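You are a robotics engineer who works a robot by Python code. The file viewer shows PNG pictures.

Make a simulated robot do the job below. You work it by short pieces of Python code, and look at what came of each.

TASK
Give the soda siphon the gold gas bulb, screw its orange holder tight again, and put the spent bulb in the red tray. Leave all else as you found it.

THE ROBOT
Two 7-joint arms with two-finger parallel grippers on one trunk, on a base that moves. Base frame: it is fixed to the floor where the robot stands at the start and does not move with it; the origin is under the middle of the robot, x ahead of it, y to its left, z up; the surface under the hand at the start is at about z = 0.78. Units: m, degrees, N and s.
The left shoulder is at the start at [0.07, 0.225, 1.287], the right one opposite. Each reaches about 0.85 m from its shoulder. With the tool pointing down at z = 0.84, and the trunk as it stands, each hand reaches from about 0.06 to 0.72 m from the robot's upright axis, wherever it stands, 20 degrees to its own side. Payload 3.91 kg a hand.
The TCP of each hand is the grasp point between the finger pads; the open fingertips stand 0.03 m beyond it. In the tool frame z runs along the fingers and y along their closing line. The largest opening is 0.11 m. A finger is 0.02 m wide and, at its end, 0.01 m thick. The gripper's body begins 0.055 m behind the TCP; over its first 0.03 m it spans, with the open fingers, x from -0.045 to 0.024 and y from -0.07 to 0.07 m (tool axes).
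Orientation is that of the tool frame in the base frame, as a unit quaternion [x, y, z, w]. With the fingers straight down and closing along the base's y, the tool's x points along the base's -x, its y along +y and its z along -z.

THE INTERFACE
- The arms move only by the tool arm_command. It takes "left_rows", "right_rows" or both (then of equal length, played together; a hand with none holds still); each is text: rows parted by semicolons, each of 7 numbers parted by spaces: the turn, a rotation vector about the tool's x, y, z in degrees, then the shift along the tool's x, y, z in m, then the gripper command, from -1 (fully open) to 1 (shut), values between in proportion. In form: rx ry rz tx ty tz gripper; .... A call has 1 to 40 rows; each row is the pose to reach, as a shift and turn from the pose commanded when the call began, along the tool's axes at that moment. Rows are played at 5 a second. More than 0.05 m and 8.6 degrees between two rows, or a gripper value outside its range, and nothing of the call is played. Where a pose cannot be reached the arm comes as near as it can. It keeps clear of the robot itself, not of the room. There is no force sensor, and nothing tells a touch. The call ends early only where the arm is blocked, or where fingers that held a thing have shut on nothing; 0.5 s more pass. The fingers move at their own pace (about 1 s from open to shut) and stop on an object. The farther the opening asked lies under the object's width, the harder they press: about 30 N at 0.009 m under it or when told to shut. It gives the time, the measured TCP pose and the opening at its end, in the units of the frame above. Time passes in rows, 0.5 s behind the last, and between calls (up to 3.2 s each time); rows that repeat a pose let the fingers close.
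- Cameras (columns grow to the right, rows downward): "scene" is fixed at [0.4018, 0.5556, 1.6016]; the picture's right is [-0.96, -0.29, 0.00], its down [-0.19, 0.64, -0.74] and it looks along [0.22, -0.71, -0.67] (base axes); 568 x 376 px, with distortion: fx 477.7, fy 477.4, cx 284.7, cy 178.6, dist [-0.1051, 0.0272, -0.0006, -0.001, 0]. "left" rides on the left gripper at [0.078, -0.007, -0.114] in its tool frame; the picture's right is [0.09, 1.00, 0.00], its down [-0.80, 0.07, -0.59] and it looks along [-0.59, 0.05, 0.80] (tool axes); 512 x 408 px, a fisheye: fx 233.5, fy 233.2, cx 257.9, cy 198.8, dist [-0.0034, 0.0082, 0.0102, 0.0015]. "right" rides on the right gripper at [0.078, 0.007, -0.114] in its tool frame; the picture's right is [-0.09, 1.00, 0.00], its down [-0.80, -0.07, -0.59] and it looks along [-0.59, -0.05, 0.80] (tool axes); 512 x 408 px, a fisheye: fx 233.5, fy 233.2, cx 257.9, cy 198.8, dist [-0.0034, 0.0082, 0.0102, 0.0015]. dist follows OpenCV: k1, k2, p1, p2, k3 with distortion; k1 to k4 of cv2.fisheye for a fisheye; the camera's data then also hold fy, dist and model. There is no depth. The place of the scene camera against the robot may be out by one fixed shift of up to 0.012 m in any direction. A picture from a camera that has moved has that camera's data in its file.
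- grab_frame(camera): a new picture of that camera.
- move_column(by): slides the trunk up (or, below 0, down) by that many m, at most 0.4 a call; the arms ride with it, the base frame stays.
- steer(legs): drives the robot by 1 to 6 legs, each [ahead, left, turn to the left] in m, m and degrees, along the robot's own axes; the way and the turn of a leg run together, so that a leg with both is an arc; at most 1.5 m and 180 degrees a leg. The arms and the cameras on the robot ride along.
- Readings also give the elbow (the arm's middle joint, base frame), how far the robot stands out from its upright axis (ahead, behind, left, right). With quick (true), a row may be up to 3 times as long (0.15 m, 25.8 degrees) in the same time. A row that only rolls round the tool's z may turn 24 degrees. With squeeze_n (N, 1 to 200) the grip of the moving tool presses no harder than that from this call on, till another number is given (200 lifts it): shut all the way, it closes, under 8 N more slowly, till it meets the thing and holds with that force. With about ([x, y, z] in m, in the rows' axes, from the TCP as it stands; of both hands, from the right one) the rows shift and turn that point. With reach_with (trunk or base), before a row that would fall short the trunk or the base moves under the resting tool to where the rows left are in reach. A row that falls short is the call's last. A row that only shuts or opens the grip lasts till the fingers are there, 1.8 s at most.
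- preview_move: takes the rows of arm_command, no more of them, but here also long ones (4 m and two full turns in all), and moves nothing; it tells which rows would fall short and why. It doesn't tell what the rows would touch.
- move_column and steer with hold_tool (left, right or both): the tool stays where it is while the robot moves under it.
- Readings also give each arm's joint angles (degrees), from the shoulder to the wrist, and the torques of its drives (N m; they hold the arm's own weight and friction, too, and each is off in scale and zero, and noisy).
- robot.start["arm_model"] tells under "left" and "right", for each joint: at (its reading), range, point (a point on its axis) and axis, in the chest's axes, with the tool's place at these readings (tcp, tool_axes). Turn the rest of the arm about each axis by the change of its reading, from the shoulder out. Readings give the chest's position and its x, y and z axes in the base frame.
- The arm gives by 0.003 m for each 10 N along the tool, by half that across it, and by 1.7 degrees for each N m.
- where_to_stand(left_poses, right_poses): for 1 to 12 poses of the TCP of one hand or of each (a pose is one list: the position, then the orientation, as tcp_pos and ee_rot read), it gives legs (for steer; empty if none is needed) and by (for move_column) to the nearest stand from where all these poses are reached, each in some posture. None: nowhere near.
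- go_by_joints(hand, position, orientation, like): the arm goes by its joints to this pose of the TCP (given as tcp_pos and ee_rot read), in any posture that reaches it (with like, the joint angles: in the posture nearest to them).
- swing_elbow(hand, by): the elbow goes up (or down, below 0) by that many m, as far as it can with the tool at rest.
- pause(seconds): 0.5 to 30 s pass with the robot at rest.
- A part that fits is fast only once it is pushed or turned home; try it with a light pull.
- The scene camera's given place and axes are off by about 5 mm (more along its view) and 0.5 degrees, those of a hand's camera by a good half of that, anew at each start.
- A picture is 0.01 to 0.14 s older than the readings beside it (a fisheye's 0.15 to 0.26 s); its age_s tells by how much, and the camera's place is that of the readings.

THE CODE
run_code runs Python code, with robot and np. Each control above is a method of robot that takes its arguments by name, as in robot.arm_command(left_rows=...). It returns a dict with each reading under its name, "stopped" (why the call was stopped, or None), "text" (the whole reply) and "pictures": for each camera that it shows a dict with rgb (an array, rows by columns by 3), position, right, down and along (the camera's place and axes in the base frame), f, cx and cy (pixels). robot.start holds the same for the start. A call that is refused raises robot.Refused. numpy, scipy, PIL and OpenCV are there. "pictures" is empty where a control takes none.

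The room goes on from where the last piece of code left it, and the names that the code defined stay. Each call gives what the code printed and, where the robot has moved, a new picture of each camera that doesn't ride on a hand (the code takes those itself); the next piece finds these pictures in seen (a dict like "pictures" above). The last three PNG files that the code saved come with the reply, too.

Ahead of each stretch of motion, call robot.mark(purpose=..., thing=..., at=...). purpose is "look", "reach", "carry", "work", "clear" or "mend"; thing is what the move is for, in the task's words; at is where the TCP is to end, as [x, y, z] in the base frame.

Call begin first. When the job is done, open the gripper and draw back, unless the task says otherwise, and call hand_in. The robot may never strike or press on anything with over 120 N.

Request:
begin()

```text
The code runs in /workdir/runs/start0.
time: 0.0
left_tcp_pos: [0.543, 0.1812, 1.295]
left_ee_rot: [0.0, 1.0, 0.0, 0.0]
left_opening: 0.1101
left_joint angles: [145.5, 12.3, -139.6, 72.0, -83.8, 59.6, 127.8]
left_joint torques: [16.44, -0.03, 3.36, -5.43, 0.16, -0.08, 0.06]
left_elbow: [0.2486, 0.2726, 1.522]
right_tcp_pos: [0.512, -0.26, 1.2538]
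right_ee_rot: [0.0, 1.0, 0.001, 0.0]
right_opening: 0.1099
right_joint angles: [147.0, 29.8, -137.4, 86.2, -83.8, 47.1, 128.3]
right_joint torques: [13.1, -4.25, 5.57, -9.2, -0.02, 0.04, -0.03]
right_elbow: [0.2278, -0.3617, 1.5037]
trunk travel left (down, up): [-0.782, 0.158]
robot x, y, heading: [-0.0003, -0.0009, -0.0]
stands out: [0.595, 0.265, 0.354, 0.444]
chest position: [0.0057, 0.0002, 1.287]
chest axes: [[1.0, 0.0, -0.0043], [0.0, 1.0, 0.0005], [0.0043, -0.0005, 1.0]]
at 0 s; pictures: scene
```

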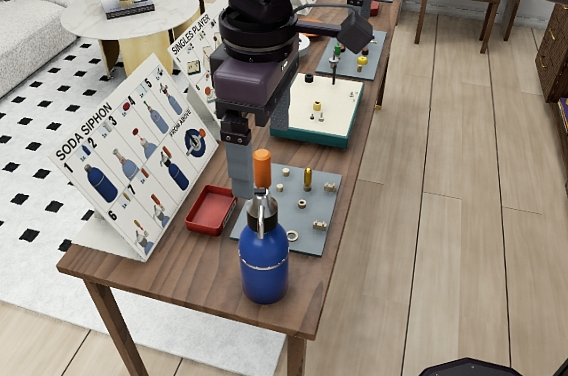

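```python
from PIL import Image
import cv2, json
def save(p,name,scale=2,crop=None):
    im=Image.fromarray(p['rgb'])
    if crop: im=im.crop(crop)
    im=im.resize((int(im.width*scale),int(im.height*scale)),Image.LANCZOS); im.save(name)
print(robot.start.keys())
print(robot.start['arm_model'])
P={}
for c in ['scene','left','right']:
    r=robot.grab_frame(camera=c)
    P[c]=r['pictures'][c]
    print({k:v for k,v in P[c].items() if k!='rgb'})
    save(P[c],c+'.png',2.5)
```

```text
dict_keys(['stopped', 'text', 'time', 'left_tcp_pos', 'left_ee_rot', 'left_opening', 'left_joint angles', 'left_joint torques', 'left_elbow', 'right_tcp_pos', 'right_ee_rot', 'right_opening', 'right_joint angles', 'right_joint torques', 'right_elbow', 'trunk travel left (down, up)', 'robot x, y, heading', 'stands out', 'chest position', 'chest axes', 'pictures', 'arm_model'])
{'left': {'at': [145.52, 12.31, -139.57, 71.95, -83.77, 59.62, 127.84], 'range': [[-66.0, 170.0], [-23.0, 147.0], [-147.0, 147.0], [2.0, 144.0], [-84.0, 84.0], [-115.0, 115.0], [-172.0, 172.0]], 'point': [[0.0644, 0.1556, 0.0004], [0.0644, 0.2256, 0.0004], [0.1139, 0.2449, 0.0731], [0.2434, 0.277, 0.2364], [0.4897, 0.1322, 0.24], [0.5297, 0.1832, 0.2024], [0.5301, 0.1832, 0.1474]], 'axis': [[0.0, -1.0, 0.0005], [-0.8268, 0.0003, 0.5625], [-0.5496, -0.2136, -0.8077], [0.4448, 0.7435, -0.4994], [-0.3035, -0.3994, -0.8651], [-0.7894, 0.6138, -0.0065], [-0.0081, 0.0002, 1.0]], 'slides': [False, False, False, False, False, False, False], 'tcp': [0.5312, 0.1832, 0.0124], 'tool_axes': [[-1.0, 0.0004, -0.0081], [0.0004, 1.0, -0.0002], [0.0081, -0.0002, -1.0]]}, 'right': {'at': [146.99, 29.82, -137.37, 86.24, -83.81, 47.06, 128.26], 'range': [[-66.0, 170.0], [-23.0, 147.0], [-147.0, 147.0], [2.0, 144.0], [-84.0, 84.0], [-115.0,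 115.0], [-172.0, 172.0]], 'point': [[0.0644, -0.1544, 0.0006], [0.0644, -0.2244, 0.0006], [0.1067, -0.2691, 0.0663], [0.2213, -0.3617, 0.2172], [0.4662, -0.2146, 0.2128], [0.5006, -0.2578, 0.162], [0.501, -0.2578, 0.107]], 'axis': [[0.0, -1.0, 0.0005], [0.8409, -0.0003, -0.5411], [0.4695, -0.497, 0.7298], [-0.3715, 0.6386, 0.6739], [0.4159, -0.5344, 0.7358], [0.7852, 0.6192, 0.0059], [0.0081, -0.0007, -1.0]], 'slides': [False, False, False, False, False, False, False], 'tcp': [0.5021, -0.2579, -0.028], 'tool_axes': [[-1.0, -0.0001, -0.0081], [-0.0001, 1.0, -0.0007], [0.0081, -0.0007, -1.0]]}}
{'position': array([0.4018, 0.5556, 1.6016]), 'right': array([-0.9567, -0.291 ,  0.    ]), 'down': array([-0.1944,  0.6391, -0.7441]), 'along': array([ 0.2165, -0.7119, -0.668 ]), 'f': 477.7, 'cx': 284.7, 'cy': 178.6, 'fy': 477.4, 'dist': array([-0.1051,  0.0272, -0.0006, -0.001 ,  0.    ]), 'model': 'radial', 'age_s': 0.06}
{'position': array([0.4646, 0.1748, 1.4086]), 'right': array([-8.550e-02,  9.964e-01,  3.000e-04]), 'down': array([0.8014, 0.0686, 0.5941]), 'along': array([ 0.592 ,  0.051 , -0.8043]), 'f': 233.5, 'cx': 257.9, 'cy': 198.8, 'fy': 233.2, 'dist': array([-0.0034,  0.0082,  0.0102,  0.0015]), 'model': 'fisheye', 'age_s': 0.238}
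{'position': array([ 0.4368, -0.2537,  1.3677]), 'right': array([8.980e-02, 9.959e-01, 8.000e-04]), 'down': array([ 0.801 , -0.0727,  0.5942]), 'along': array([ 0.5918, -0.0527, -0.8044]), 'f': 233.5, 'cx': 257.9, 'cy': 198.8, 'fy': 233.2, 'dist': array([-0.0034,  0.0082,  0.0102,  0.0015]), 'model': 'fisheye', 'age_s': 0.23}
at 0 s; pictures: scene.png, left.png, right.png
```

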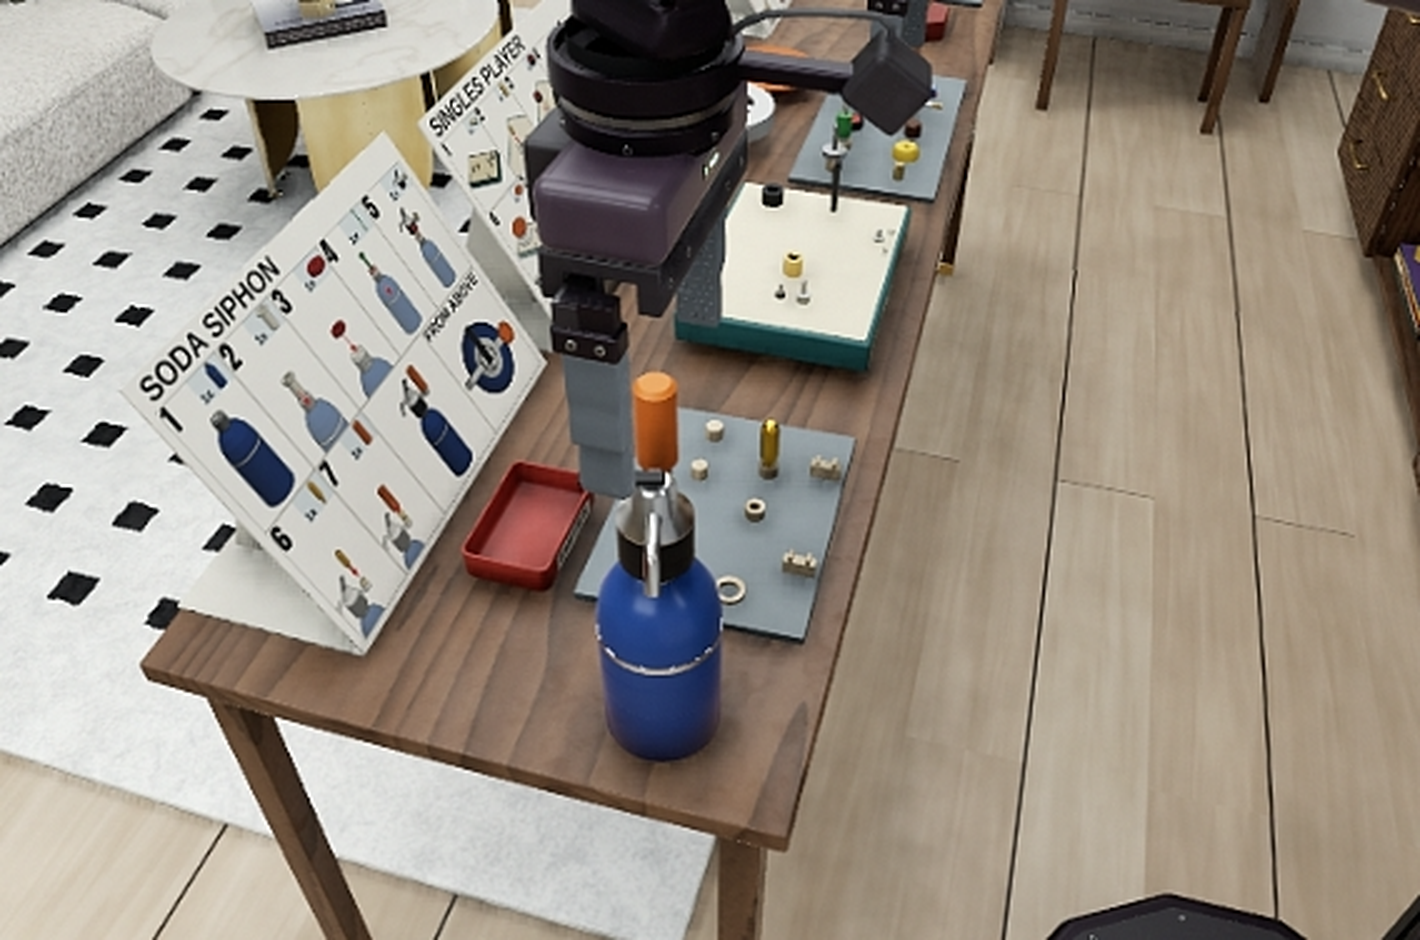

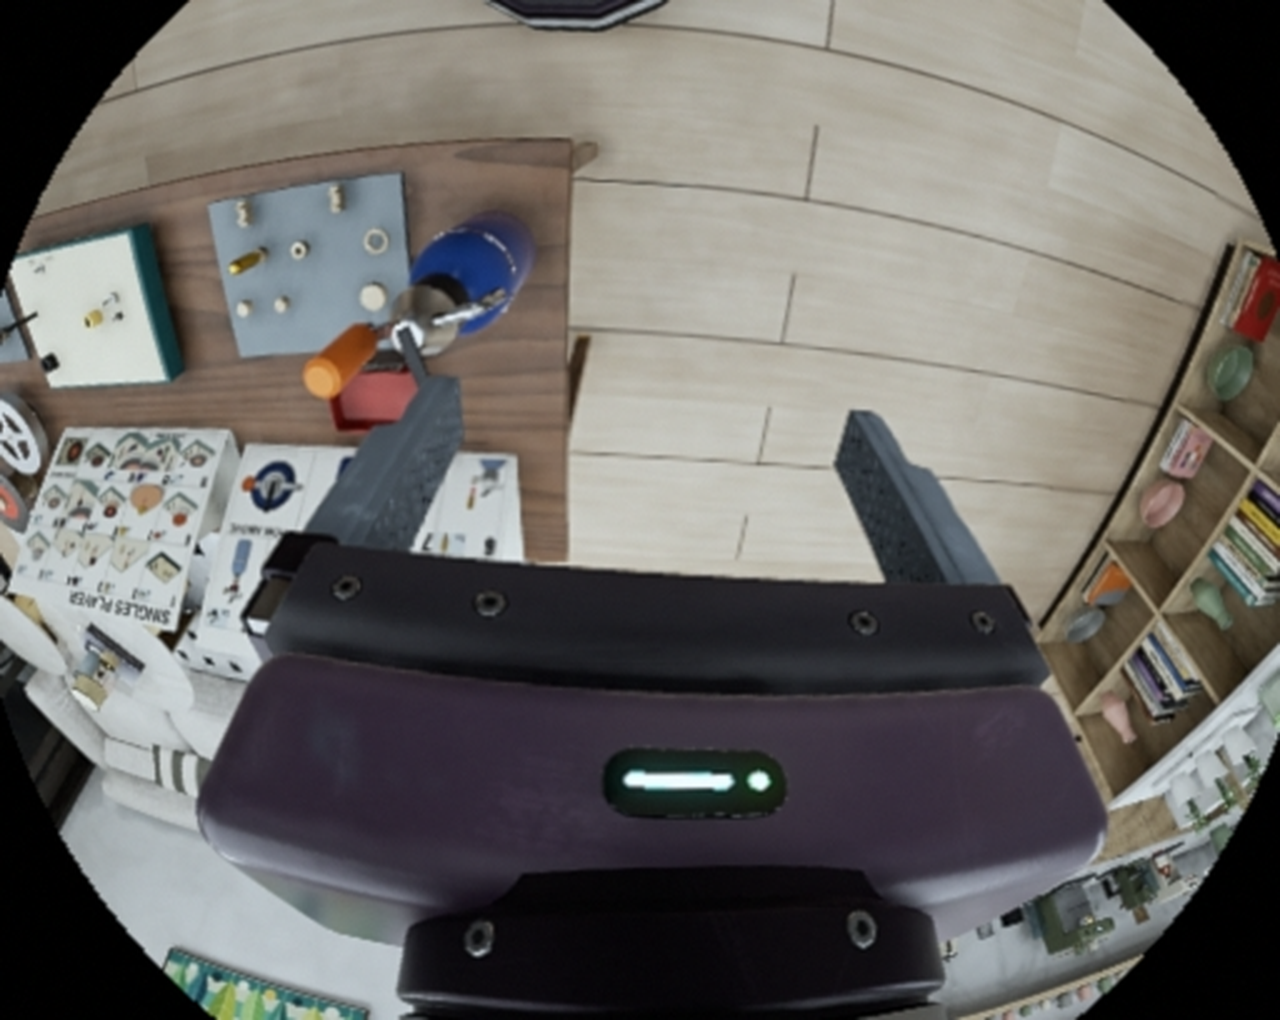

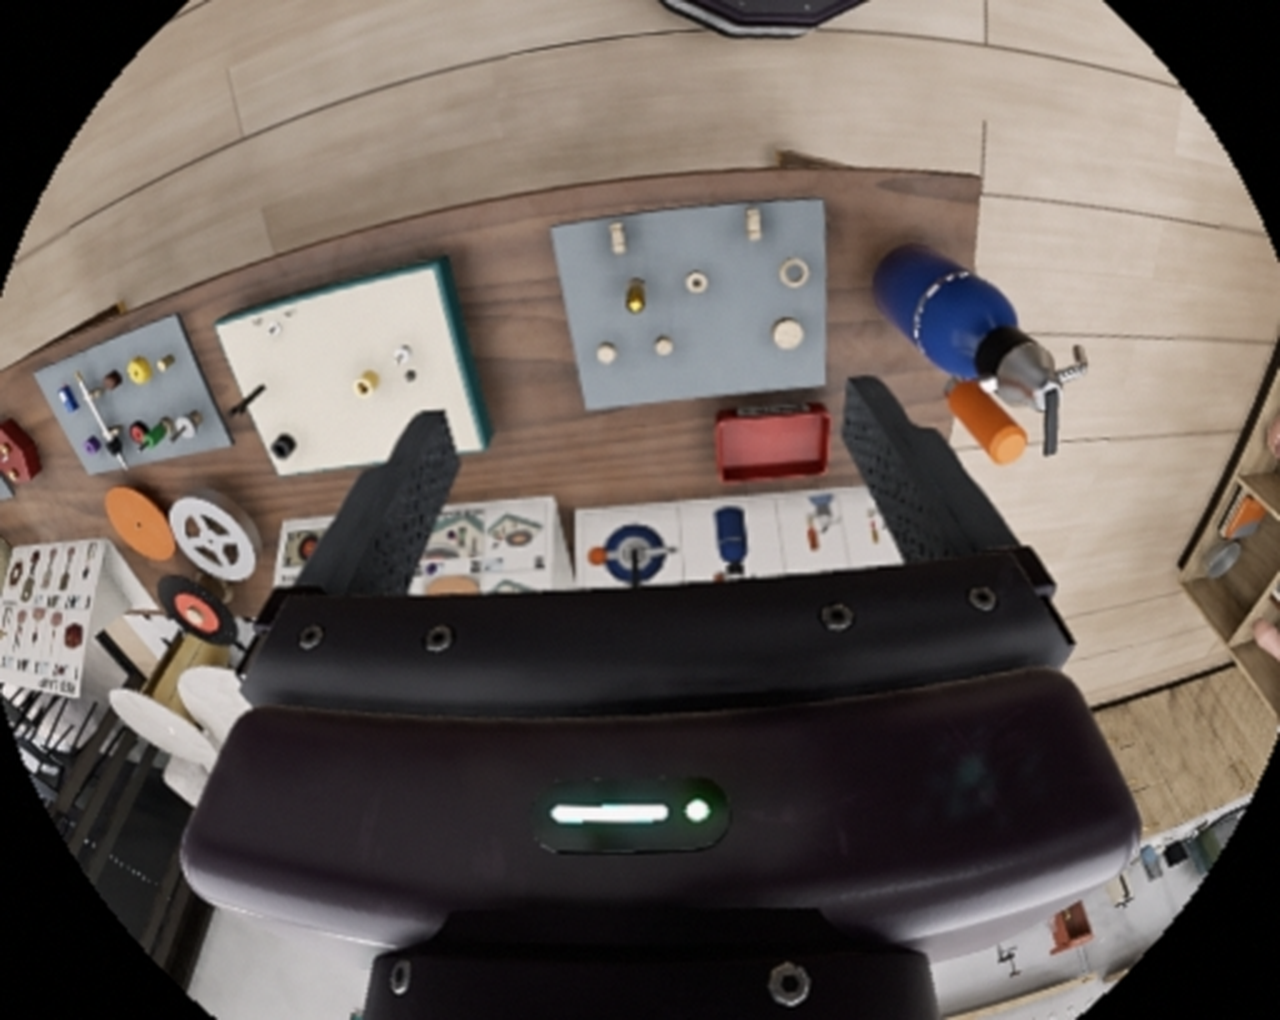

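```python
def avg(cam,n=6):
    ps=[robot.grab_frame(camera=cam)['pictures'][cam] for _ in range(n)]
    p=dict(ps[-1]); p['rgb']=np.mean([q['rgb'].astype(float) for q in ps],0).round().astype(np.uint8); return p
for c in P: P[c]=avg(c,6)
save(P['scene'],'a.png',6,(40,40,230,270))
save(P['scene'],'b.png',7,(175,135,355,310))
save(P['right'],'c.png',6,(210,65,450,240))
```

```text
at 0 s; pictures: a.png, b.png, c.png
```

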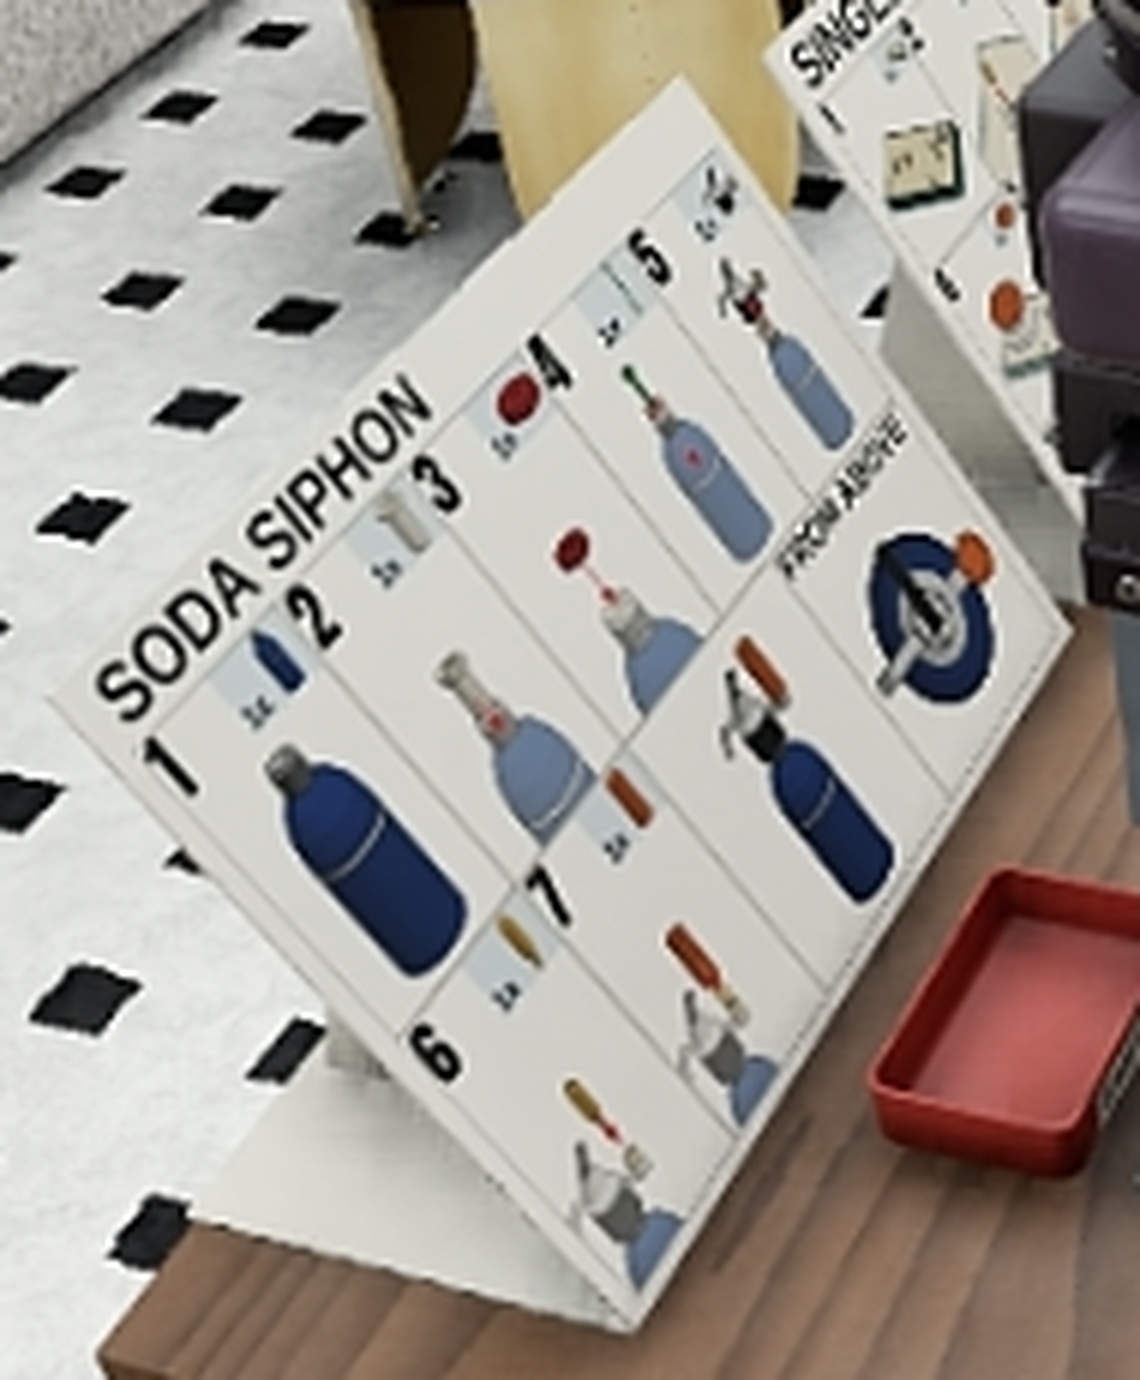

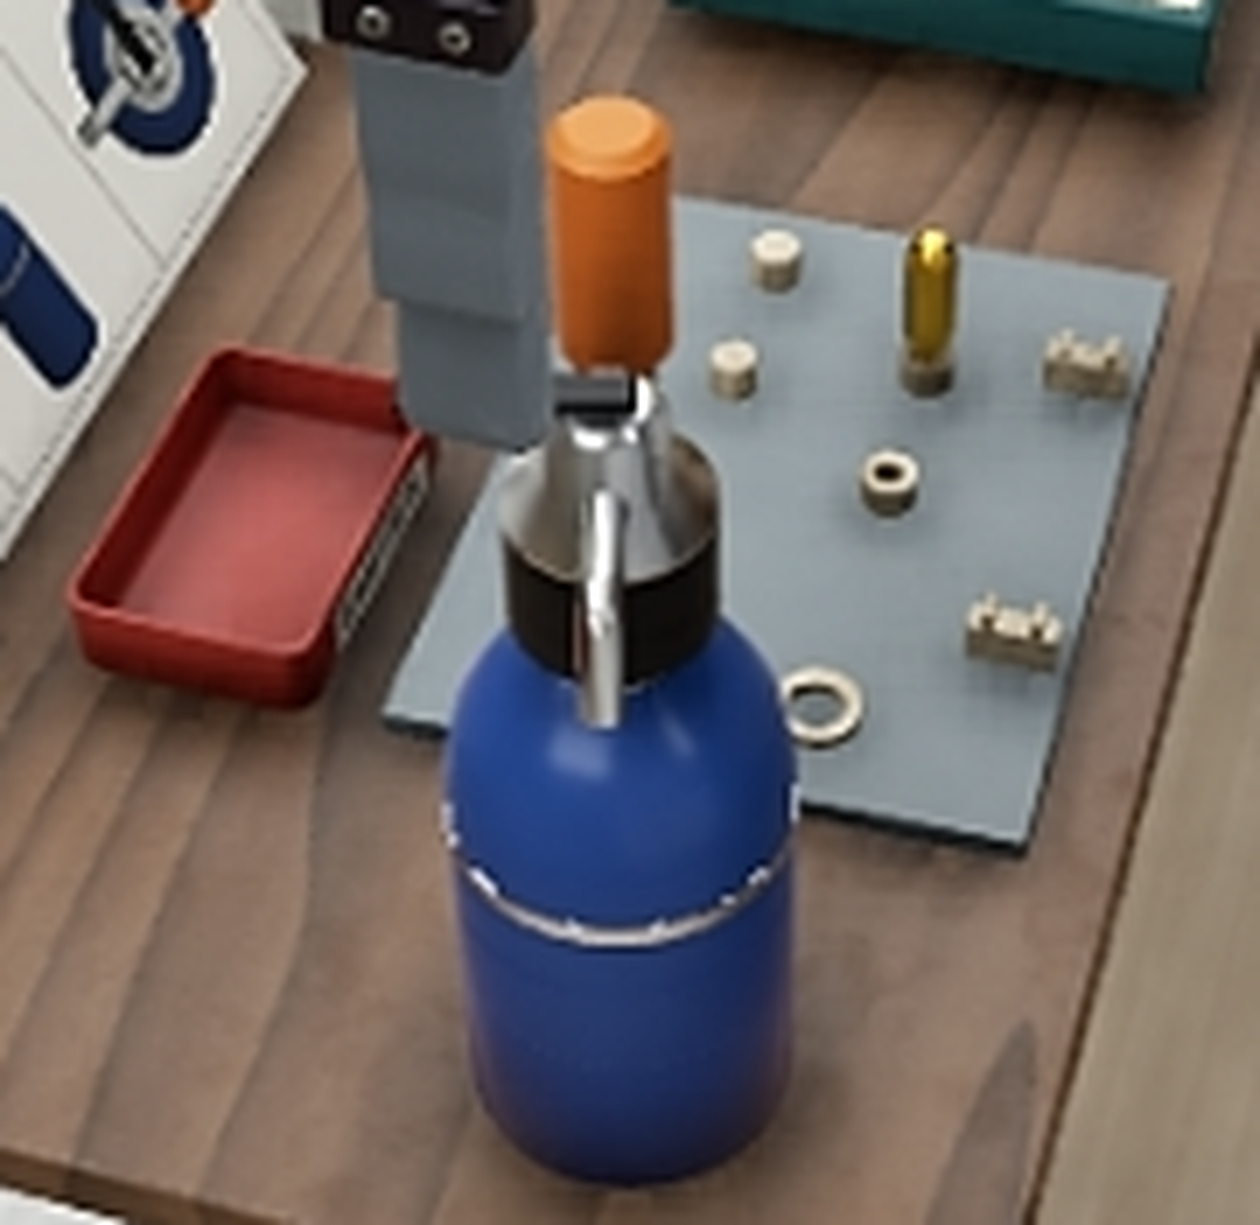

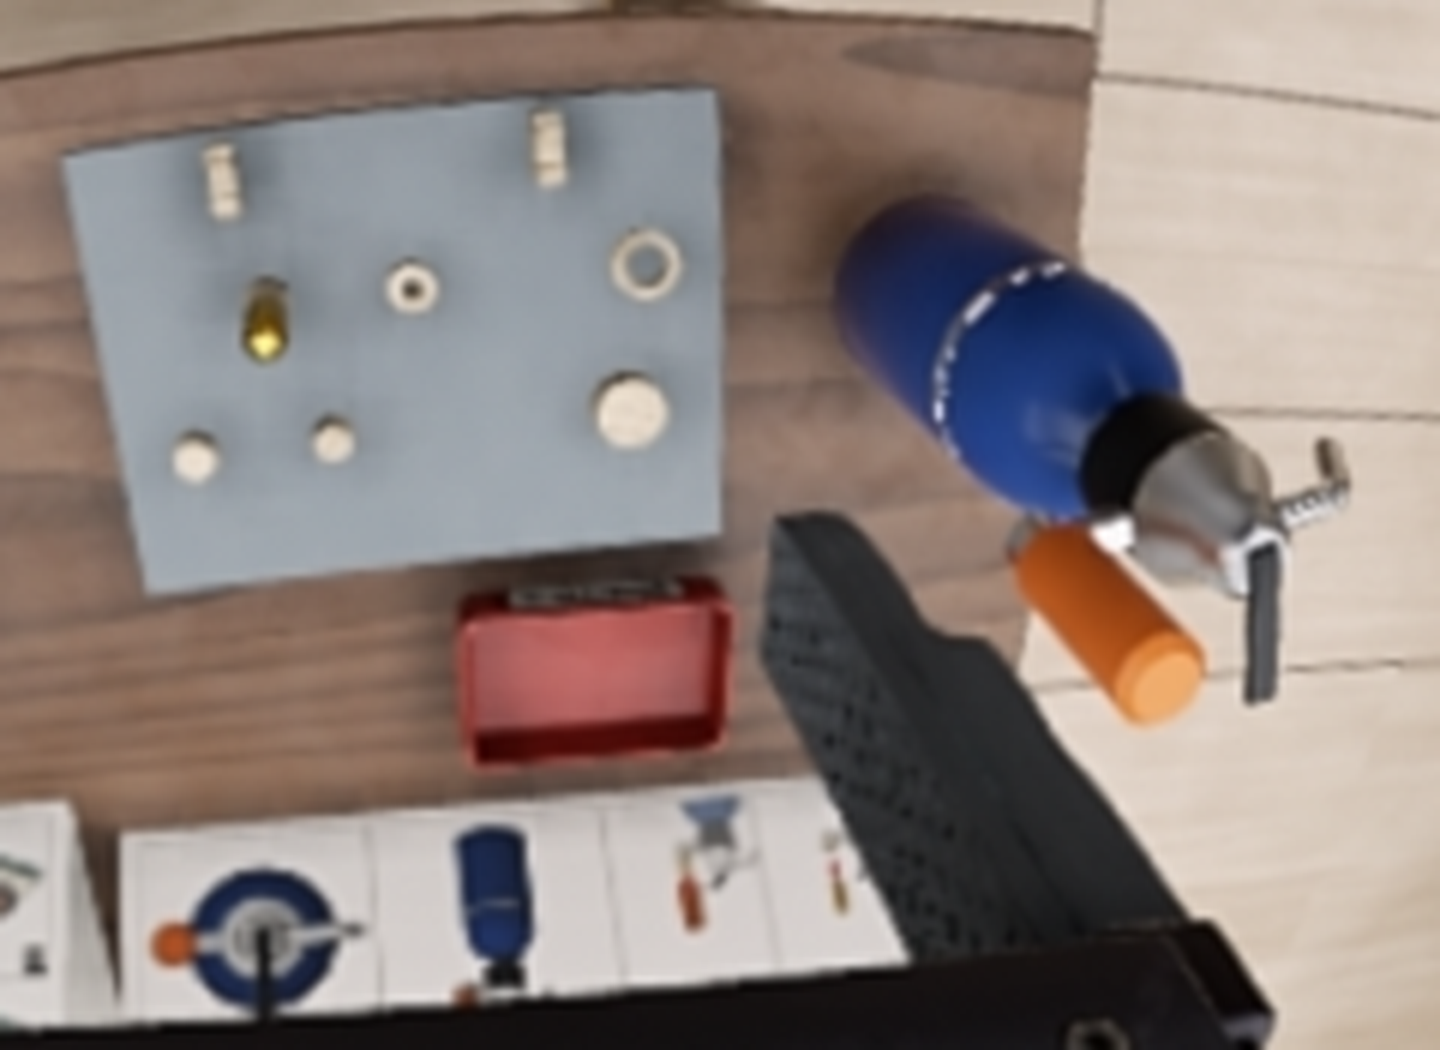

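```python
from scipy.spatial.transform import Rotation as Rot, Slerp
from scipy.optimize import least_squares
def Kof(p): return np.array([[p['f'],0,p['cx']],[0,p['fy'],p['cy']],[0,0,1.]])
def Rof(p): return np.array([p['right'],p['down'],p['along']])
def ray(p,uv):
    a=np.array(uv,float).reshape(1,1,2)
    if p['model']=='fisheye': n=cv2.fisheye.undistortPoints(a,Kof(p),np.array(p['dist'],float))
    else: n=cv2.undistortPoints(a,Kof(p),np.array(p['dist'],float))
    d=Rof(p).T@np.array([*n.ravel(),1.]); return np.array(p['position']),d/np.linalg.norm(d)
def proj(p,X):
    X=np.atleast_2d(X).astype(float); c=(X-p['position'])@Rof(p).T
    if p['model']=='fisheye':
        r=np.hypot(c[:,0],c[:,1]); th=np.arctan2(r,c[:,2]); k=p['dist']
        td=th*(1+k[0]*th**2+k[1]*th**4+k[2]*th**6+k[3]*th**8)
        s=td/np.maximum(r,1e-12)
        return np.stack([p['cx']+p['f']*c[:,0]*s,p['cy']+p['fy']*c[:,1]*s],1)
    return cv2.projectPoints(c.reshape(-1,1,3),np.zeros(3),np.zeros(3),Kof(p),np.array(p['dist'],float))[0].reshape(-1,2)
def onz(p,uv,z):
    o,d=ray(p,uv); return o+d*(z-o[2])/d[2]
def tri(obs):
    A=np.zeros((3,3));b=np.zeros(3)
    for p,uv in obs:
        o,d=ray(p,uv); M=np.eye(3)-np.outer(d,d);A+=M;b+=M@o
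    X=np.linalg.solve(A,b)
    return X.round(4),[(proj(p,X)[0]-uv).round(1).tolist() for p,uv in obs]
def uc(x,y,s,x0,y0): return np.array([x0+x/s-0.5,y0+y/s-0.5])
S=lambda x,y:(P['scene'],uc(x,y,7,175,135))
Rr=lambda x,y:(P['right'],uc(x,y,6,210,65))
save(P['left'],'a.png',9,(75,55,235,180))
save(P['right'],'b.png',12,(340,90,445,195))
print('holder top',tri([S(608,130),Rr(1162,685)]))
print('gold top',tri([S(932,245),Rr(265,342)]))
print('ring stand',tri([S(889,470),Rr(412,289)]))
print('peg1',tri([S(776,248),Rr(195,460)]))
print('peg2',tri([S(733,357),Rr(333,442)]))
print('bigring',tri([S(818,703),Rr(647,264)]))
print('plate c',tri([S(1168,284),Rr(63,158)]),tri([S(1025,845),Rr(718,90)]),tri([S(385,715),Rr(720,533)]))
```

```text
holder top (array([ 0.623 , -0.0385,  1.091 ]), [[0.6, 0.4], [-0.1, 0.7]])
gold top (array([ 0.5963, -0.277 ,  0.8633]), [[0.9, 0.4], [0.1, 1.0]])
ring stand (array([ 0.5939, -0.2181,  0.813 ]), [[0.9, 0.4], [0.0, 0.9]])
peg1 (array([ 0.662 , -0.3141,  0.8141]), [[1.0, 0.6], [0.0, 1.1]])
peg2 (array([ 0.6596, -0.2552,  0.8134]), [[1.1, 0.6], [0.0, 1.1]])
bigring (array([ 0.5897, -0.1192,  0.8045]), [[0.8, 0.4], [0.0, 0.8]])
plate c (array([ 0.5265, -0.3524,  0.8006]), [[0.5, 0.2], [0.1, 0.5]]) (array([ 0.5154, -0.0876,  0.7985]), [[0.4, 0.1], [0.0, 0.4]]) (array([ 0.7212, -0.0798,  0.7972]), [[0.9, 0.6], [-0.0, 0.8]])
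at 0 s; pictures: a.png, b.png
```

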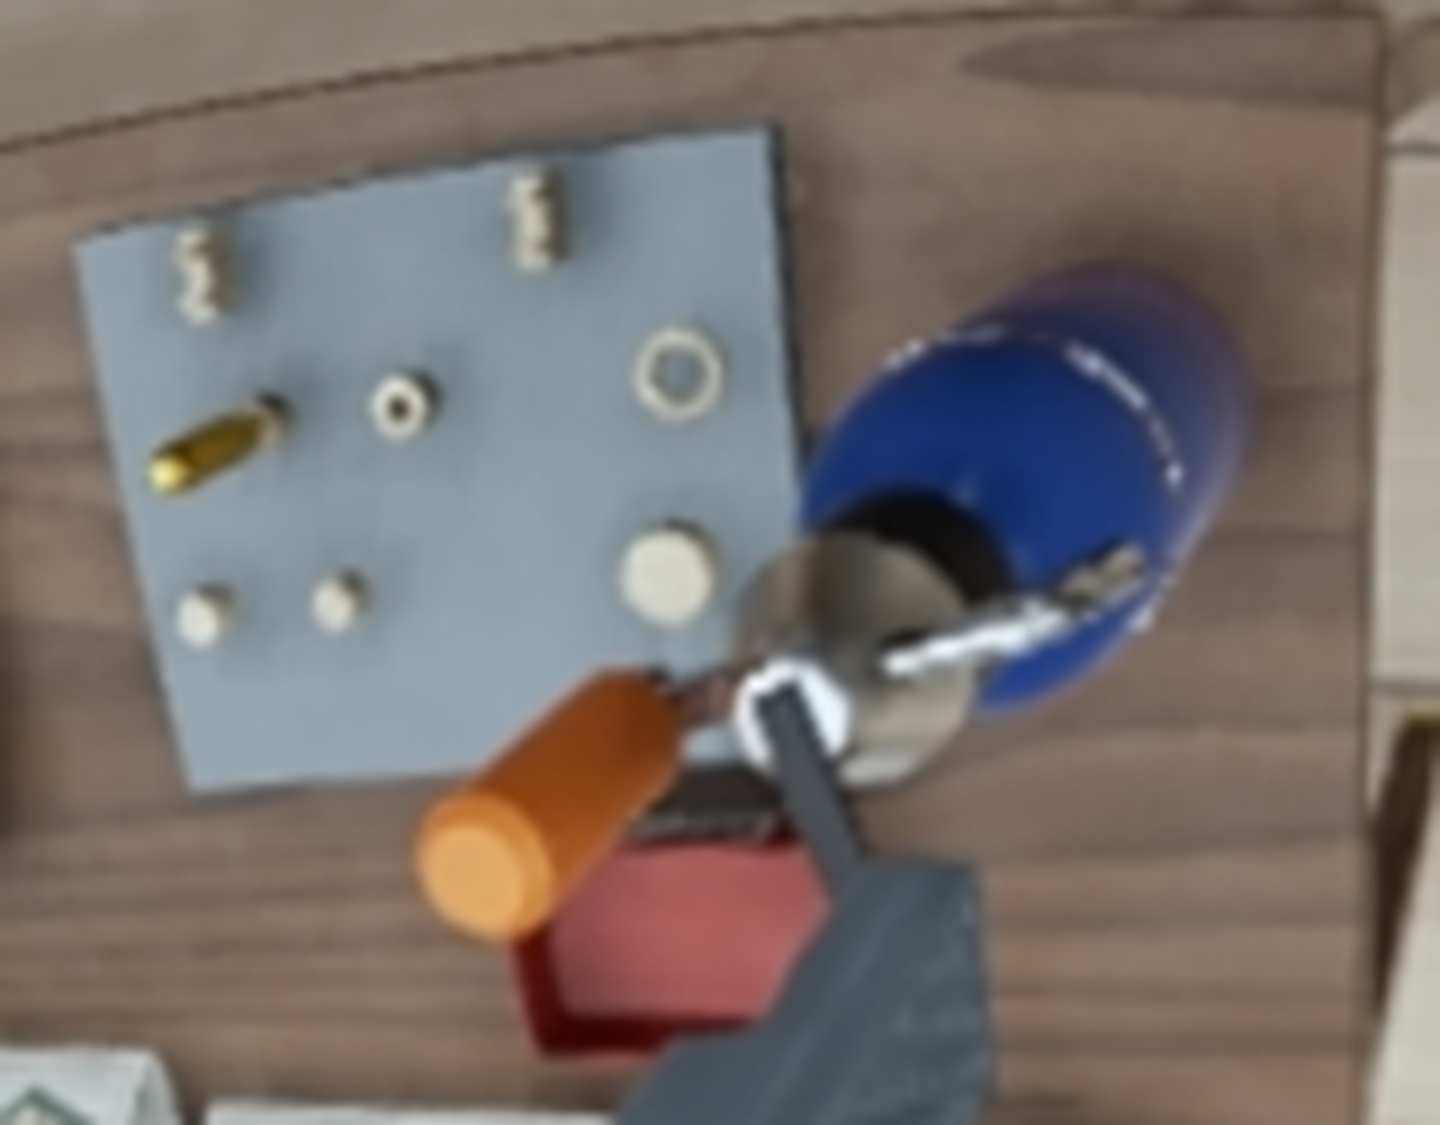

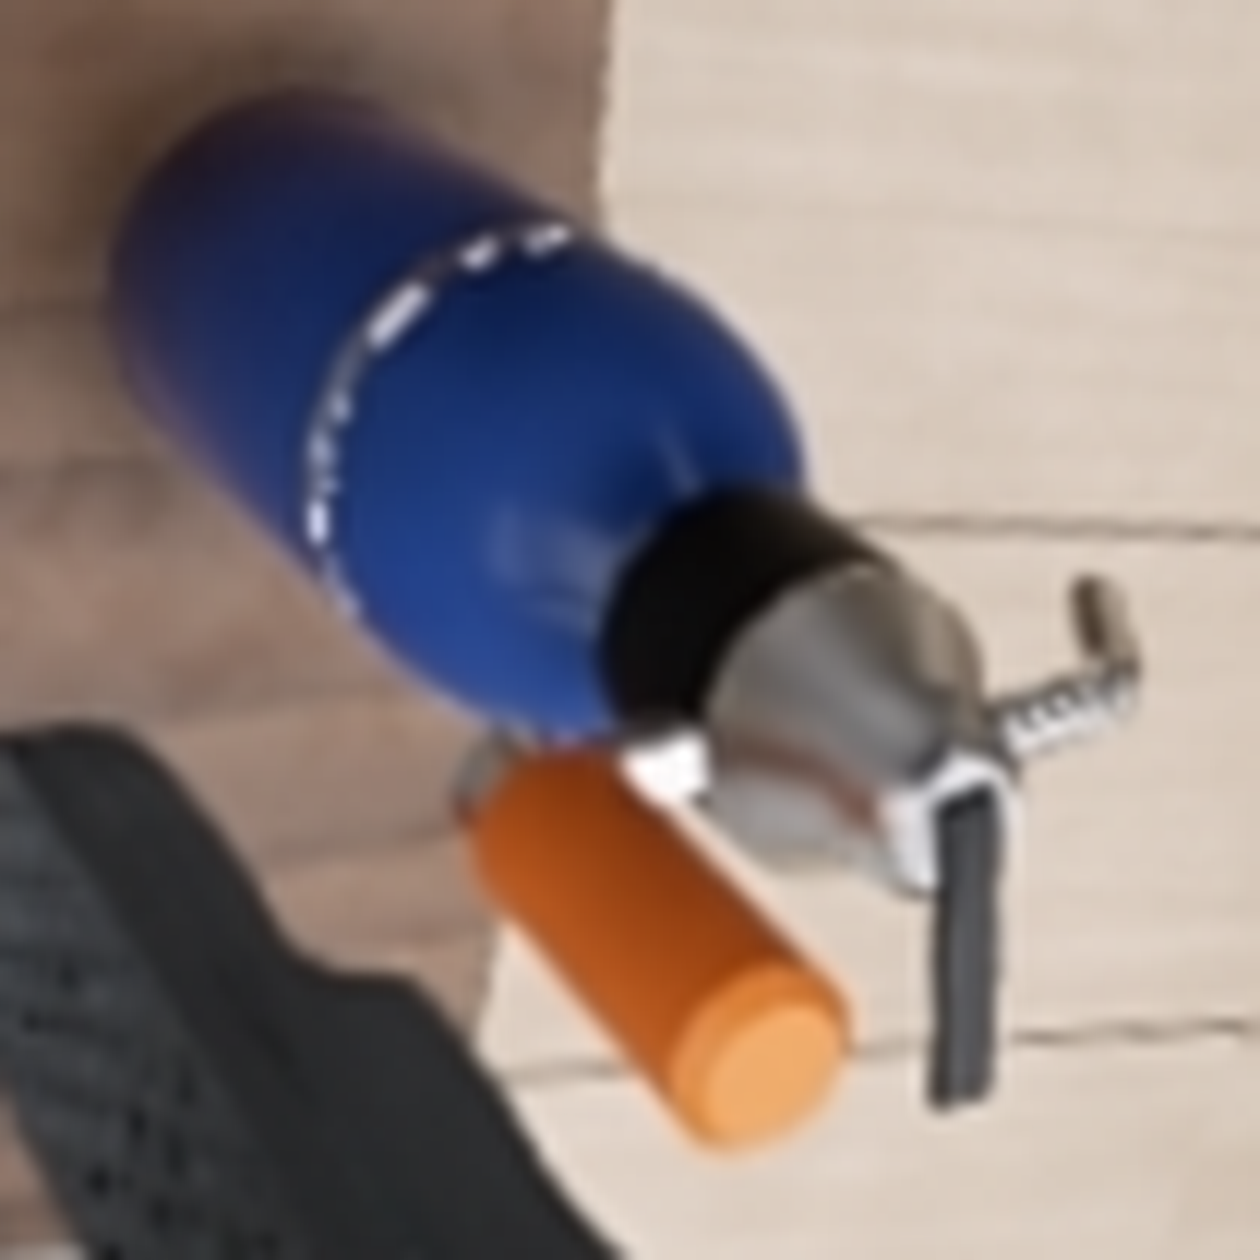

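```python
L=lambda x,y:(P['left'],uc(x,y,9,75,55))
R2=lambda x,y:(P['right'],uc(x,y,12,340,90))
pts={'holdertop':[S(608,130),R2(768,1068),L(478,878)],
'goldtop':[S(932,250),Rr(265,338),L(170,472)],
'ringstand':[S(889,470),Rr(412,289),L(399,408)],
'peg1':[S(776,248),Rr(195,460),L(201,622)],
'peg2':[S(733,357),Rr(333,442),L(335,607)],
'bigring':[S(818,703),Rr(647,264),L(678,374)],
'c1':[S(1168,284),Rr(63,158),L(72,245)],
'c2':[S(1025,845),Rr(718,90),L(768,124)],
}
for k,v in pts.items():
    print(k,tri(v),'LR',tri(v[1:]))
print('c4',tri([Rr(146,595),L(190,793)]))
print('bigpeg',tri([Rr(632,412),L(665,577)]))
print('lever root',tri([R2(968,803),L(778,695)]))
print('lever tip ray',[onz(*R2(960,1100),z).round(3) for z in (1.05,1.06,1.07,1.08)])
print('table corner',tri([Rr(1095,38),L(1382,14),(P['scene'],np.array([787/2.5,838/2.5]))]))
print('spout tip',tri([R2(1092,590),L(1130,565),S(600,720)]))
```

```text
holdertop (array([ 0.6237, -0.0344,  1.0886]), [[-0.6, 2.9], [0.8, 0.3], [-3.0, 0.6]]) LR (array([ 0.626 , -0.0321,  1.0829]), [[-0.0, -0.4], [-0.1, 0.4]])
goldtop (array([ 0.597 , -0.2758,  0.8557]), [[0.3, 2.4], [0.7, 0.9], [-2.0, 0.4]]) LR (array([ 0.5988, -0.2777,  0.8439]), [[0.0, 0.2], [-0.0, -0.1]])
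ringstand (array([ 0.5945, -0.2161,  0.8082]), [[0.3, 2.4], [0.7, 0.5], [-2.1, 0.6]]) LR (array([ 0.5963, -0.2169,  0.795 ]), [[0.0, -0.1], [-0.0, 0.1]])
peg1 (array([ 0.6635, -0.3131,  0.8082]), [[0.3, 2.5], [0.6, 0.7], [-2.0, 0.5]]) LR (array([ 0.667 , -0.316 ,  0.7941]), [[0.0, -0.0], [-0.0, 0.0]])
peg2 (array([ 0.6609, -0.2535,  0.8081]), [[0.4, 2.5], [0.7, 0.8], [-2.1, 0.5]]) LR (array([ 0.6641, -0.2551,  0.7944]), [[0.0, 0.0], [-0.0, -0.0]])
bigring (array([ 0.5902, -0.1165,  0.8009]), [[0.3, 2.3], [0.7, 0.6], [-2.1, 0.4]]) LR (array([ 0.5918, -0.1157,  0.7891]), [[-0.0, 0.0], [-0.0, 0.0]])
c1 (array([ 0.5273, -0.3521,  0.7952]), [[0.0, 1.8], [0.6, 0.4], [-1.7, 0.3]]) LR (array([ 0.5282, -0.3554,  0.7831]), [[0.0, 0.1], [-0.0, -0.1]])
c2 (array([ 0.5151, -0.0847,  0.7954]), [[0.1, 2.1], [0.8, 0.1], [-2.1, 0.6]]) LR (array([ 0.5156, -0.0834,  0.784 ]), [[0.0, -0.3], [-0.1, 0.3]])
c4 (array([ 0.7385, -0.349 ,  0.7813]), [[0.0, 0.0], [-0.0, 0.0]])
bigpeg (array([ 0.6574, -0.1233,  0.7961]), [[-0.0, -0.0], [-0.0, 0.0]])
lever root (array([0.6033, 0.0205, 1.0482]), [[0.0, -0.6], [-0.1, 0.7]])
lever tip ray [array([0.657, 0.035, 1.05 ]), array([0.65 , 0.026, 1.06 ]), array([0.643, 0.017, 1.07 ]), array([0.636, 0.008, 1.08 ])]
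table corner (array([0.4836, 0.0965, 0.7842]), [[0.7, 0.1], [-1.8, -0.3], [-0.8, 1.6]])
spout tip (array([0.5891, 0.0765, 1.0059]), [[0.9, 0.9], [-2.7, 0.2], [0.2, 2.8]])
at 0 s; pictures: none, as the robot has not moved
```

```python
from PIL import ImageDraw
def circ(c,r,z,n=60):
    t=np.linspace(0,2*np.pi,n); return np.stack([c[0]+r*np.cos(t),c[1]+r*np.sin(t),np.full(n,z)],1)
def overlay(p,curves,name,scale,crop,cols=None):
    im=Image.fromarray(p['rgb']).crop(crop); im=im.resize((int(im.width*scale),int(im.height*scale)),Image.BICUBIC)
    d=ImageDraw.Draw(im)
    for i,c in enumerate(curves):
        uv=(proj(p,c)+0.5-np.array(crop[:2]))*scale
        col=cols[i] if cols else (0,255,0)
        if len(uv)==1: x,y=uv[0]; d.line([x-6,y,x+6,y],fill=col); d.line([x,y-6,x,y+6],fill=col)
        else: d.line([tuple(q) for q in uv],fill=col,width=1)
    if name: im.save(name)
    return im
# bundle adjust with priors
def adj(p,x):
    q=dict(p); Rm=Rot.from_rotvec(x[3:6]).as_matrix()
    q['position']=p['position']+x[:3]
    for k in ('right','down','along'): q[k]=Rm@p[k]
    return q
names=list(pts)
def res(x):
    cams=[adj(P[c],x[6*i:6*i+6]) for i,c in enumerate(['scene','right','left'])]
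    r=[]
    for j,k in enumerate(names):
        X=x[18+3*j:21+3*j]
        for cam,(p,uv) in zip(cams,pts[k]): r+=list((proj(cam,X)[0]-uv)/0.3)
    r+=list(x[:3]/0.007)+list(x[3:6]/np.radians(0.4))
    for i in (1,2): r+=list(x[6*i:6*i+3]/0.0025)+list(x[6*i+3:6*i+6]/np.radians(0.3))
    for k in ('c1','c2'): r.append((x[20+3*names.index(k)]-0.785)/0.004)
    return np.array(r)
x0=np.concatenate([np.zeros(18)]+[tri(pts[k])[0] for k in names])
s=least_squares(res,x0,x_scale=0.01); x=s.x
print(s.cost); 
for i in range(3): print(x[6*i:6*i+3].round(4),np.degrees(x[6*i+3:6*i+6]).round(2))
for j,k in enumerate(names): print(k,x[18+3*j:21+3*j].round(4))
Q={c:adj(P[c],x[6*i:6*i+6]) for i,c in enumerate(['scene','right','left'])}
xs_scene=x[:6].copy()
# bottle silhouette tangent rays
def dist_axis(p,uv,c):
    o,d=ray(p,uv); n=np.array([-d[1],d[0]]); n/=np.linalg.norm(n); return abs((np.array(c)-o[:2])@n)
sil=[('scene',S(458,900)[1]),('scene',S(470,1030)[1]),('scene',S(797,900)[1]),('scene',S(795,1030)[1]),
('right',R2(500,190)[1]),('right',R2(420,135)[1]),('right',R2(200,460)[1]),('right',R2(280,545)[1]),
('left',L(1225,490)[1]),('left',L(1190,555)[1]),('left',L(1000,300)[1])]
s=least_squares(lambda v:[dist_axis(Q[c],uv,v[:2])-v[2] for c,uv in sil],[0.61,0.02,0.045]); print('bottle',s.x,s.fun.round(4)); B=s.x
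silh=[('scene',S(550,200)[1]),('scene',S(672,200)[1]),('scene',S(675,320)[1]),('right',R2(560,975)[1]),('right',R2(740,885)[1]),('left',L(510,738)[1]),('left',L(620,835)[1])]
s=least_squares(lambda v:[dist_axis(Q[c],uv,v[:2])-v[2] for c,uv in silh],[0.625,-0.03,0.015]); print('holder',s.x,s.fun.round(4)); H=s.x
cur=[circ(B,B[2],z) for z in (0.78,0.9,0.92)]+[circ(B,0.026,z) for z in (0.98,1.015)]+[circ(H,H[2],z) for z in (1.01,1.08)]
overlay(Q['scene'],cur,'a.png',7,(215,135,315,310));overlay(Q['right'],cur,'b.png',10,(340,90,445,195));overlay(Q['left'],cur,'c.png',10,(115,75,225,170));
```

```text
4.597818394442892
[ 0.003   0.0048 -0.0011] [0.3  0.37 0.04]
[-0.0005  0.0003  0.0003] [-0.07 -0.1   0.21]
[ 0.0001 -0.001  -0.0002] [-0.05 -0.13 -0.13]
holdertop [ 0.6248 -0.0324  1.0848]
goldtop [ 0.5988 -0.2773  0.8468]
ringstand [ 0.5962 -0.2169  0.7989]
peg1 [ 0.6662 -0.3151  0.7985]
peg2 [ 0.6633 -0.2546  0.7989]
bigring [ 0.5916 -0.1161  0.792 ]
c1 [ 0.5285 -0.3555  0.784 ]
c2 [ 0.5157 -0.0841  0.7862]
bottle [0.6080415  0.0202793  0.04635165] [ 0.0002  0.0005  0.0012  0.0012 -0.002  -0.0002 -0.0012  0.0001 -0.0012
  0.0017 -0.0002]
holder [ 0.62435336 -0.03278797  0.01503911] [ 0.0004 -0.0002 -0.0001 -0.0005 -0.0003  0.0007  0.    ]
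at 0 s; pictures: a.png, b.png, c.png
```

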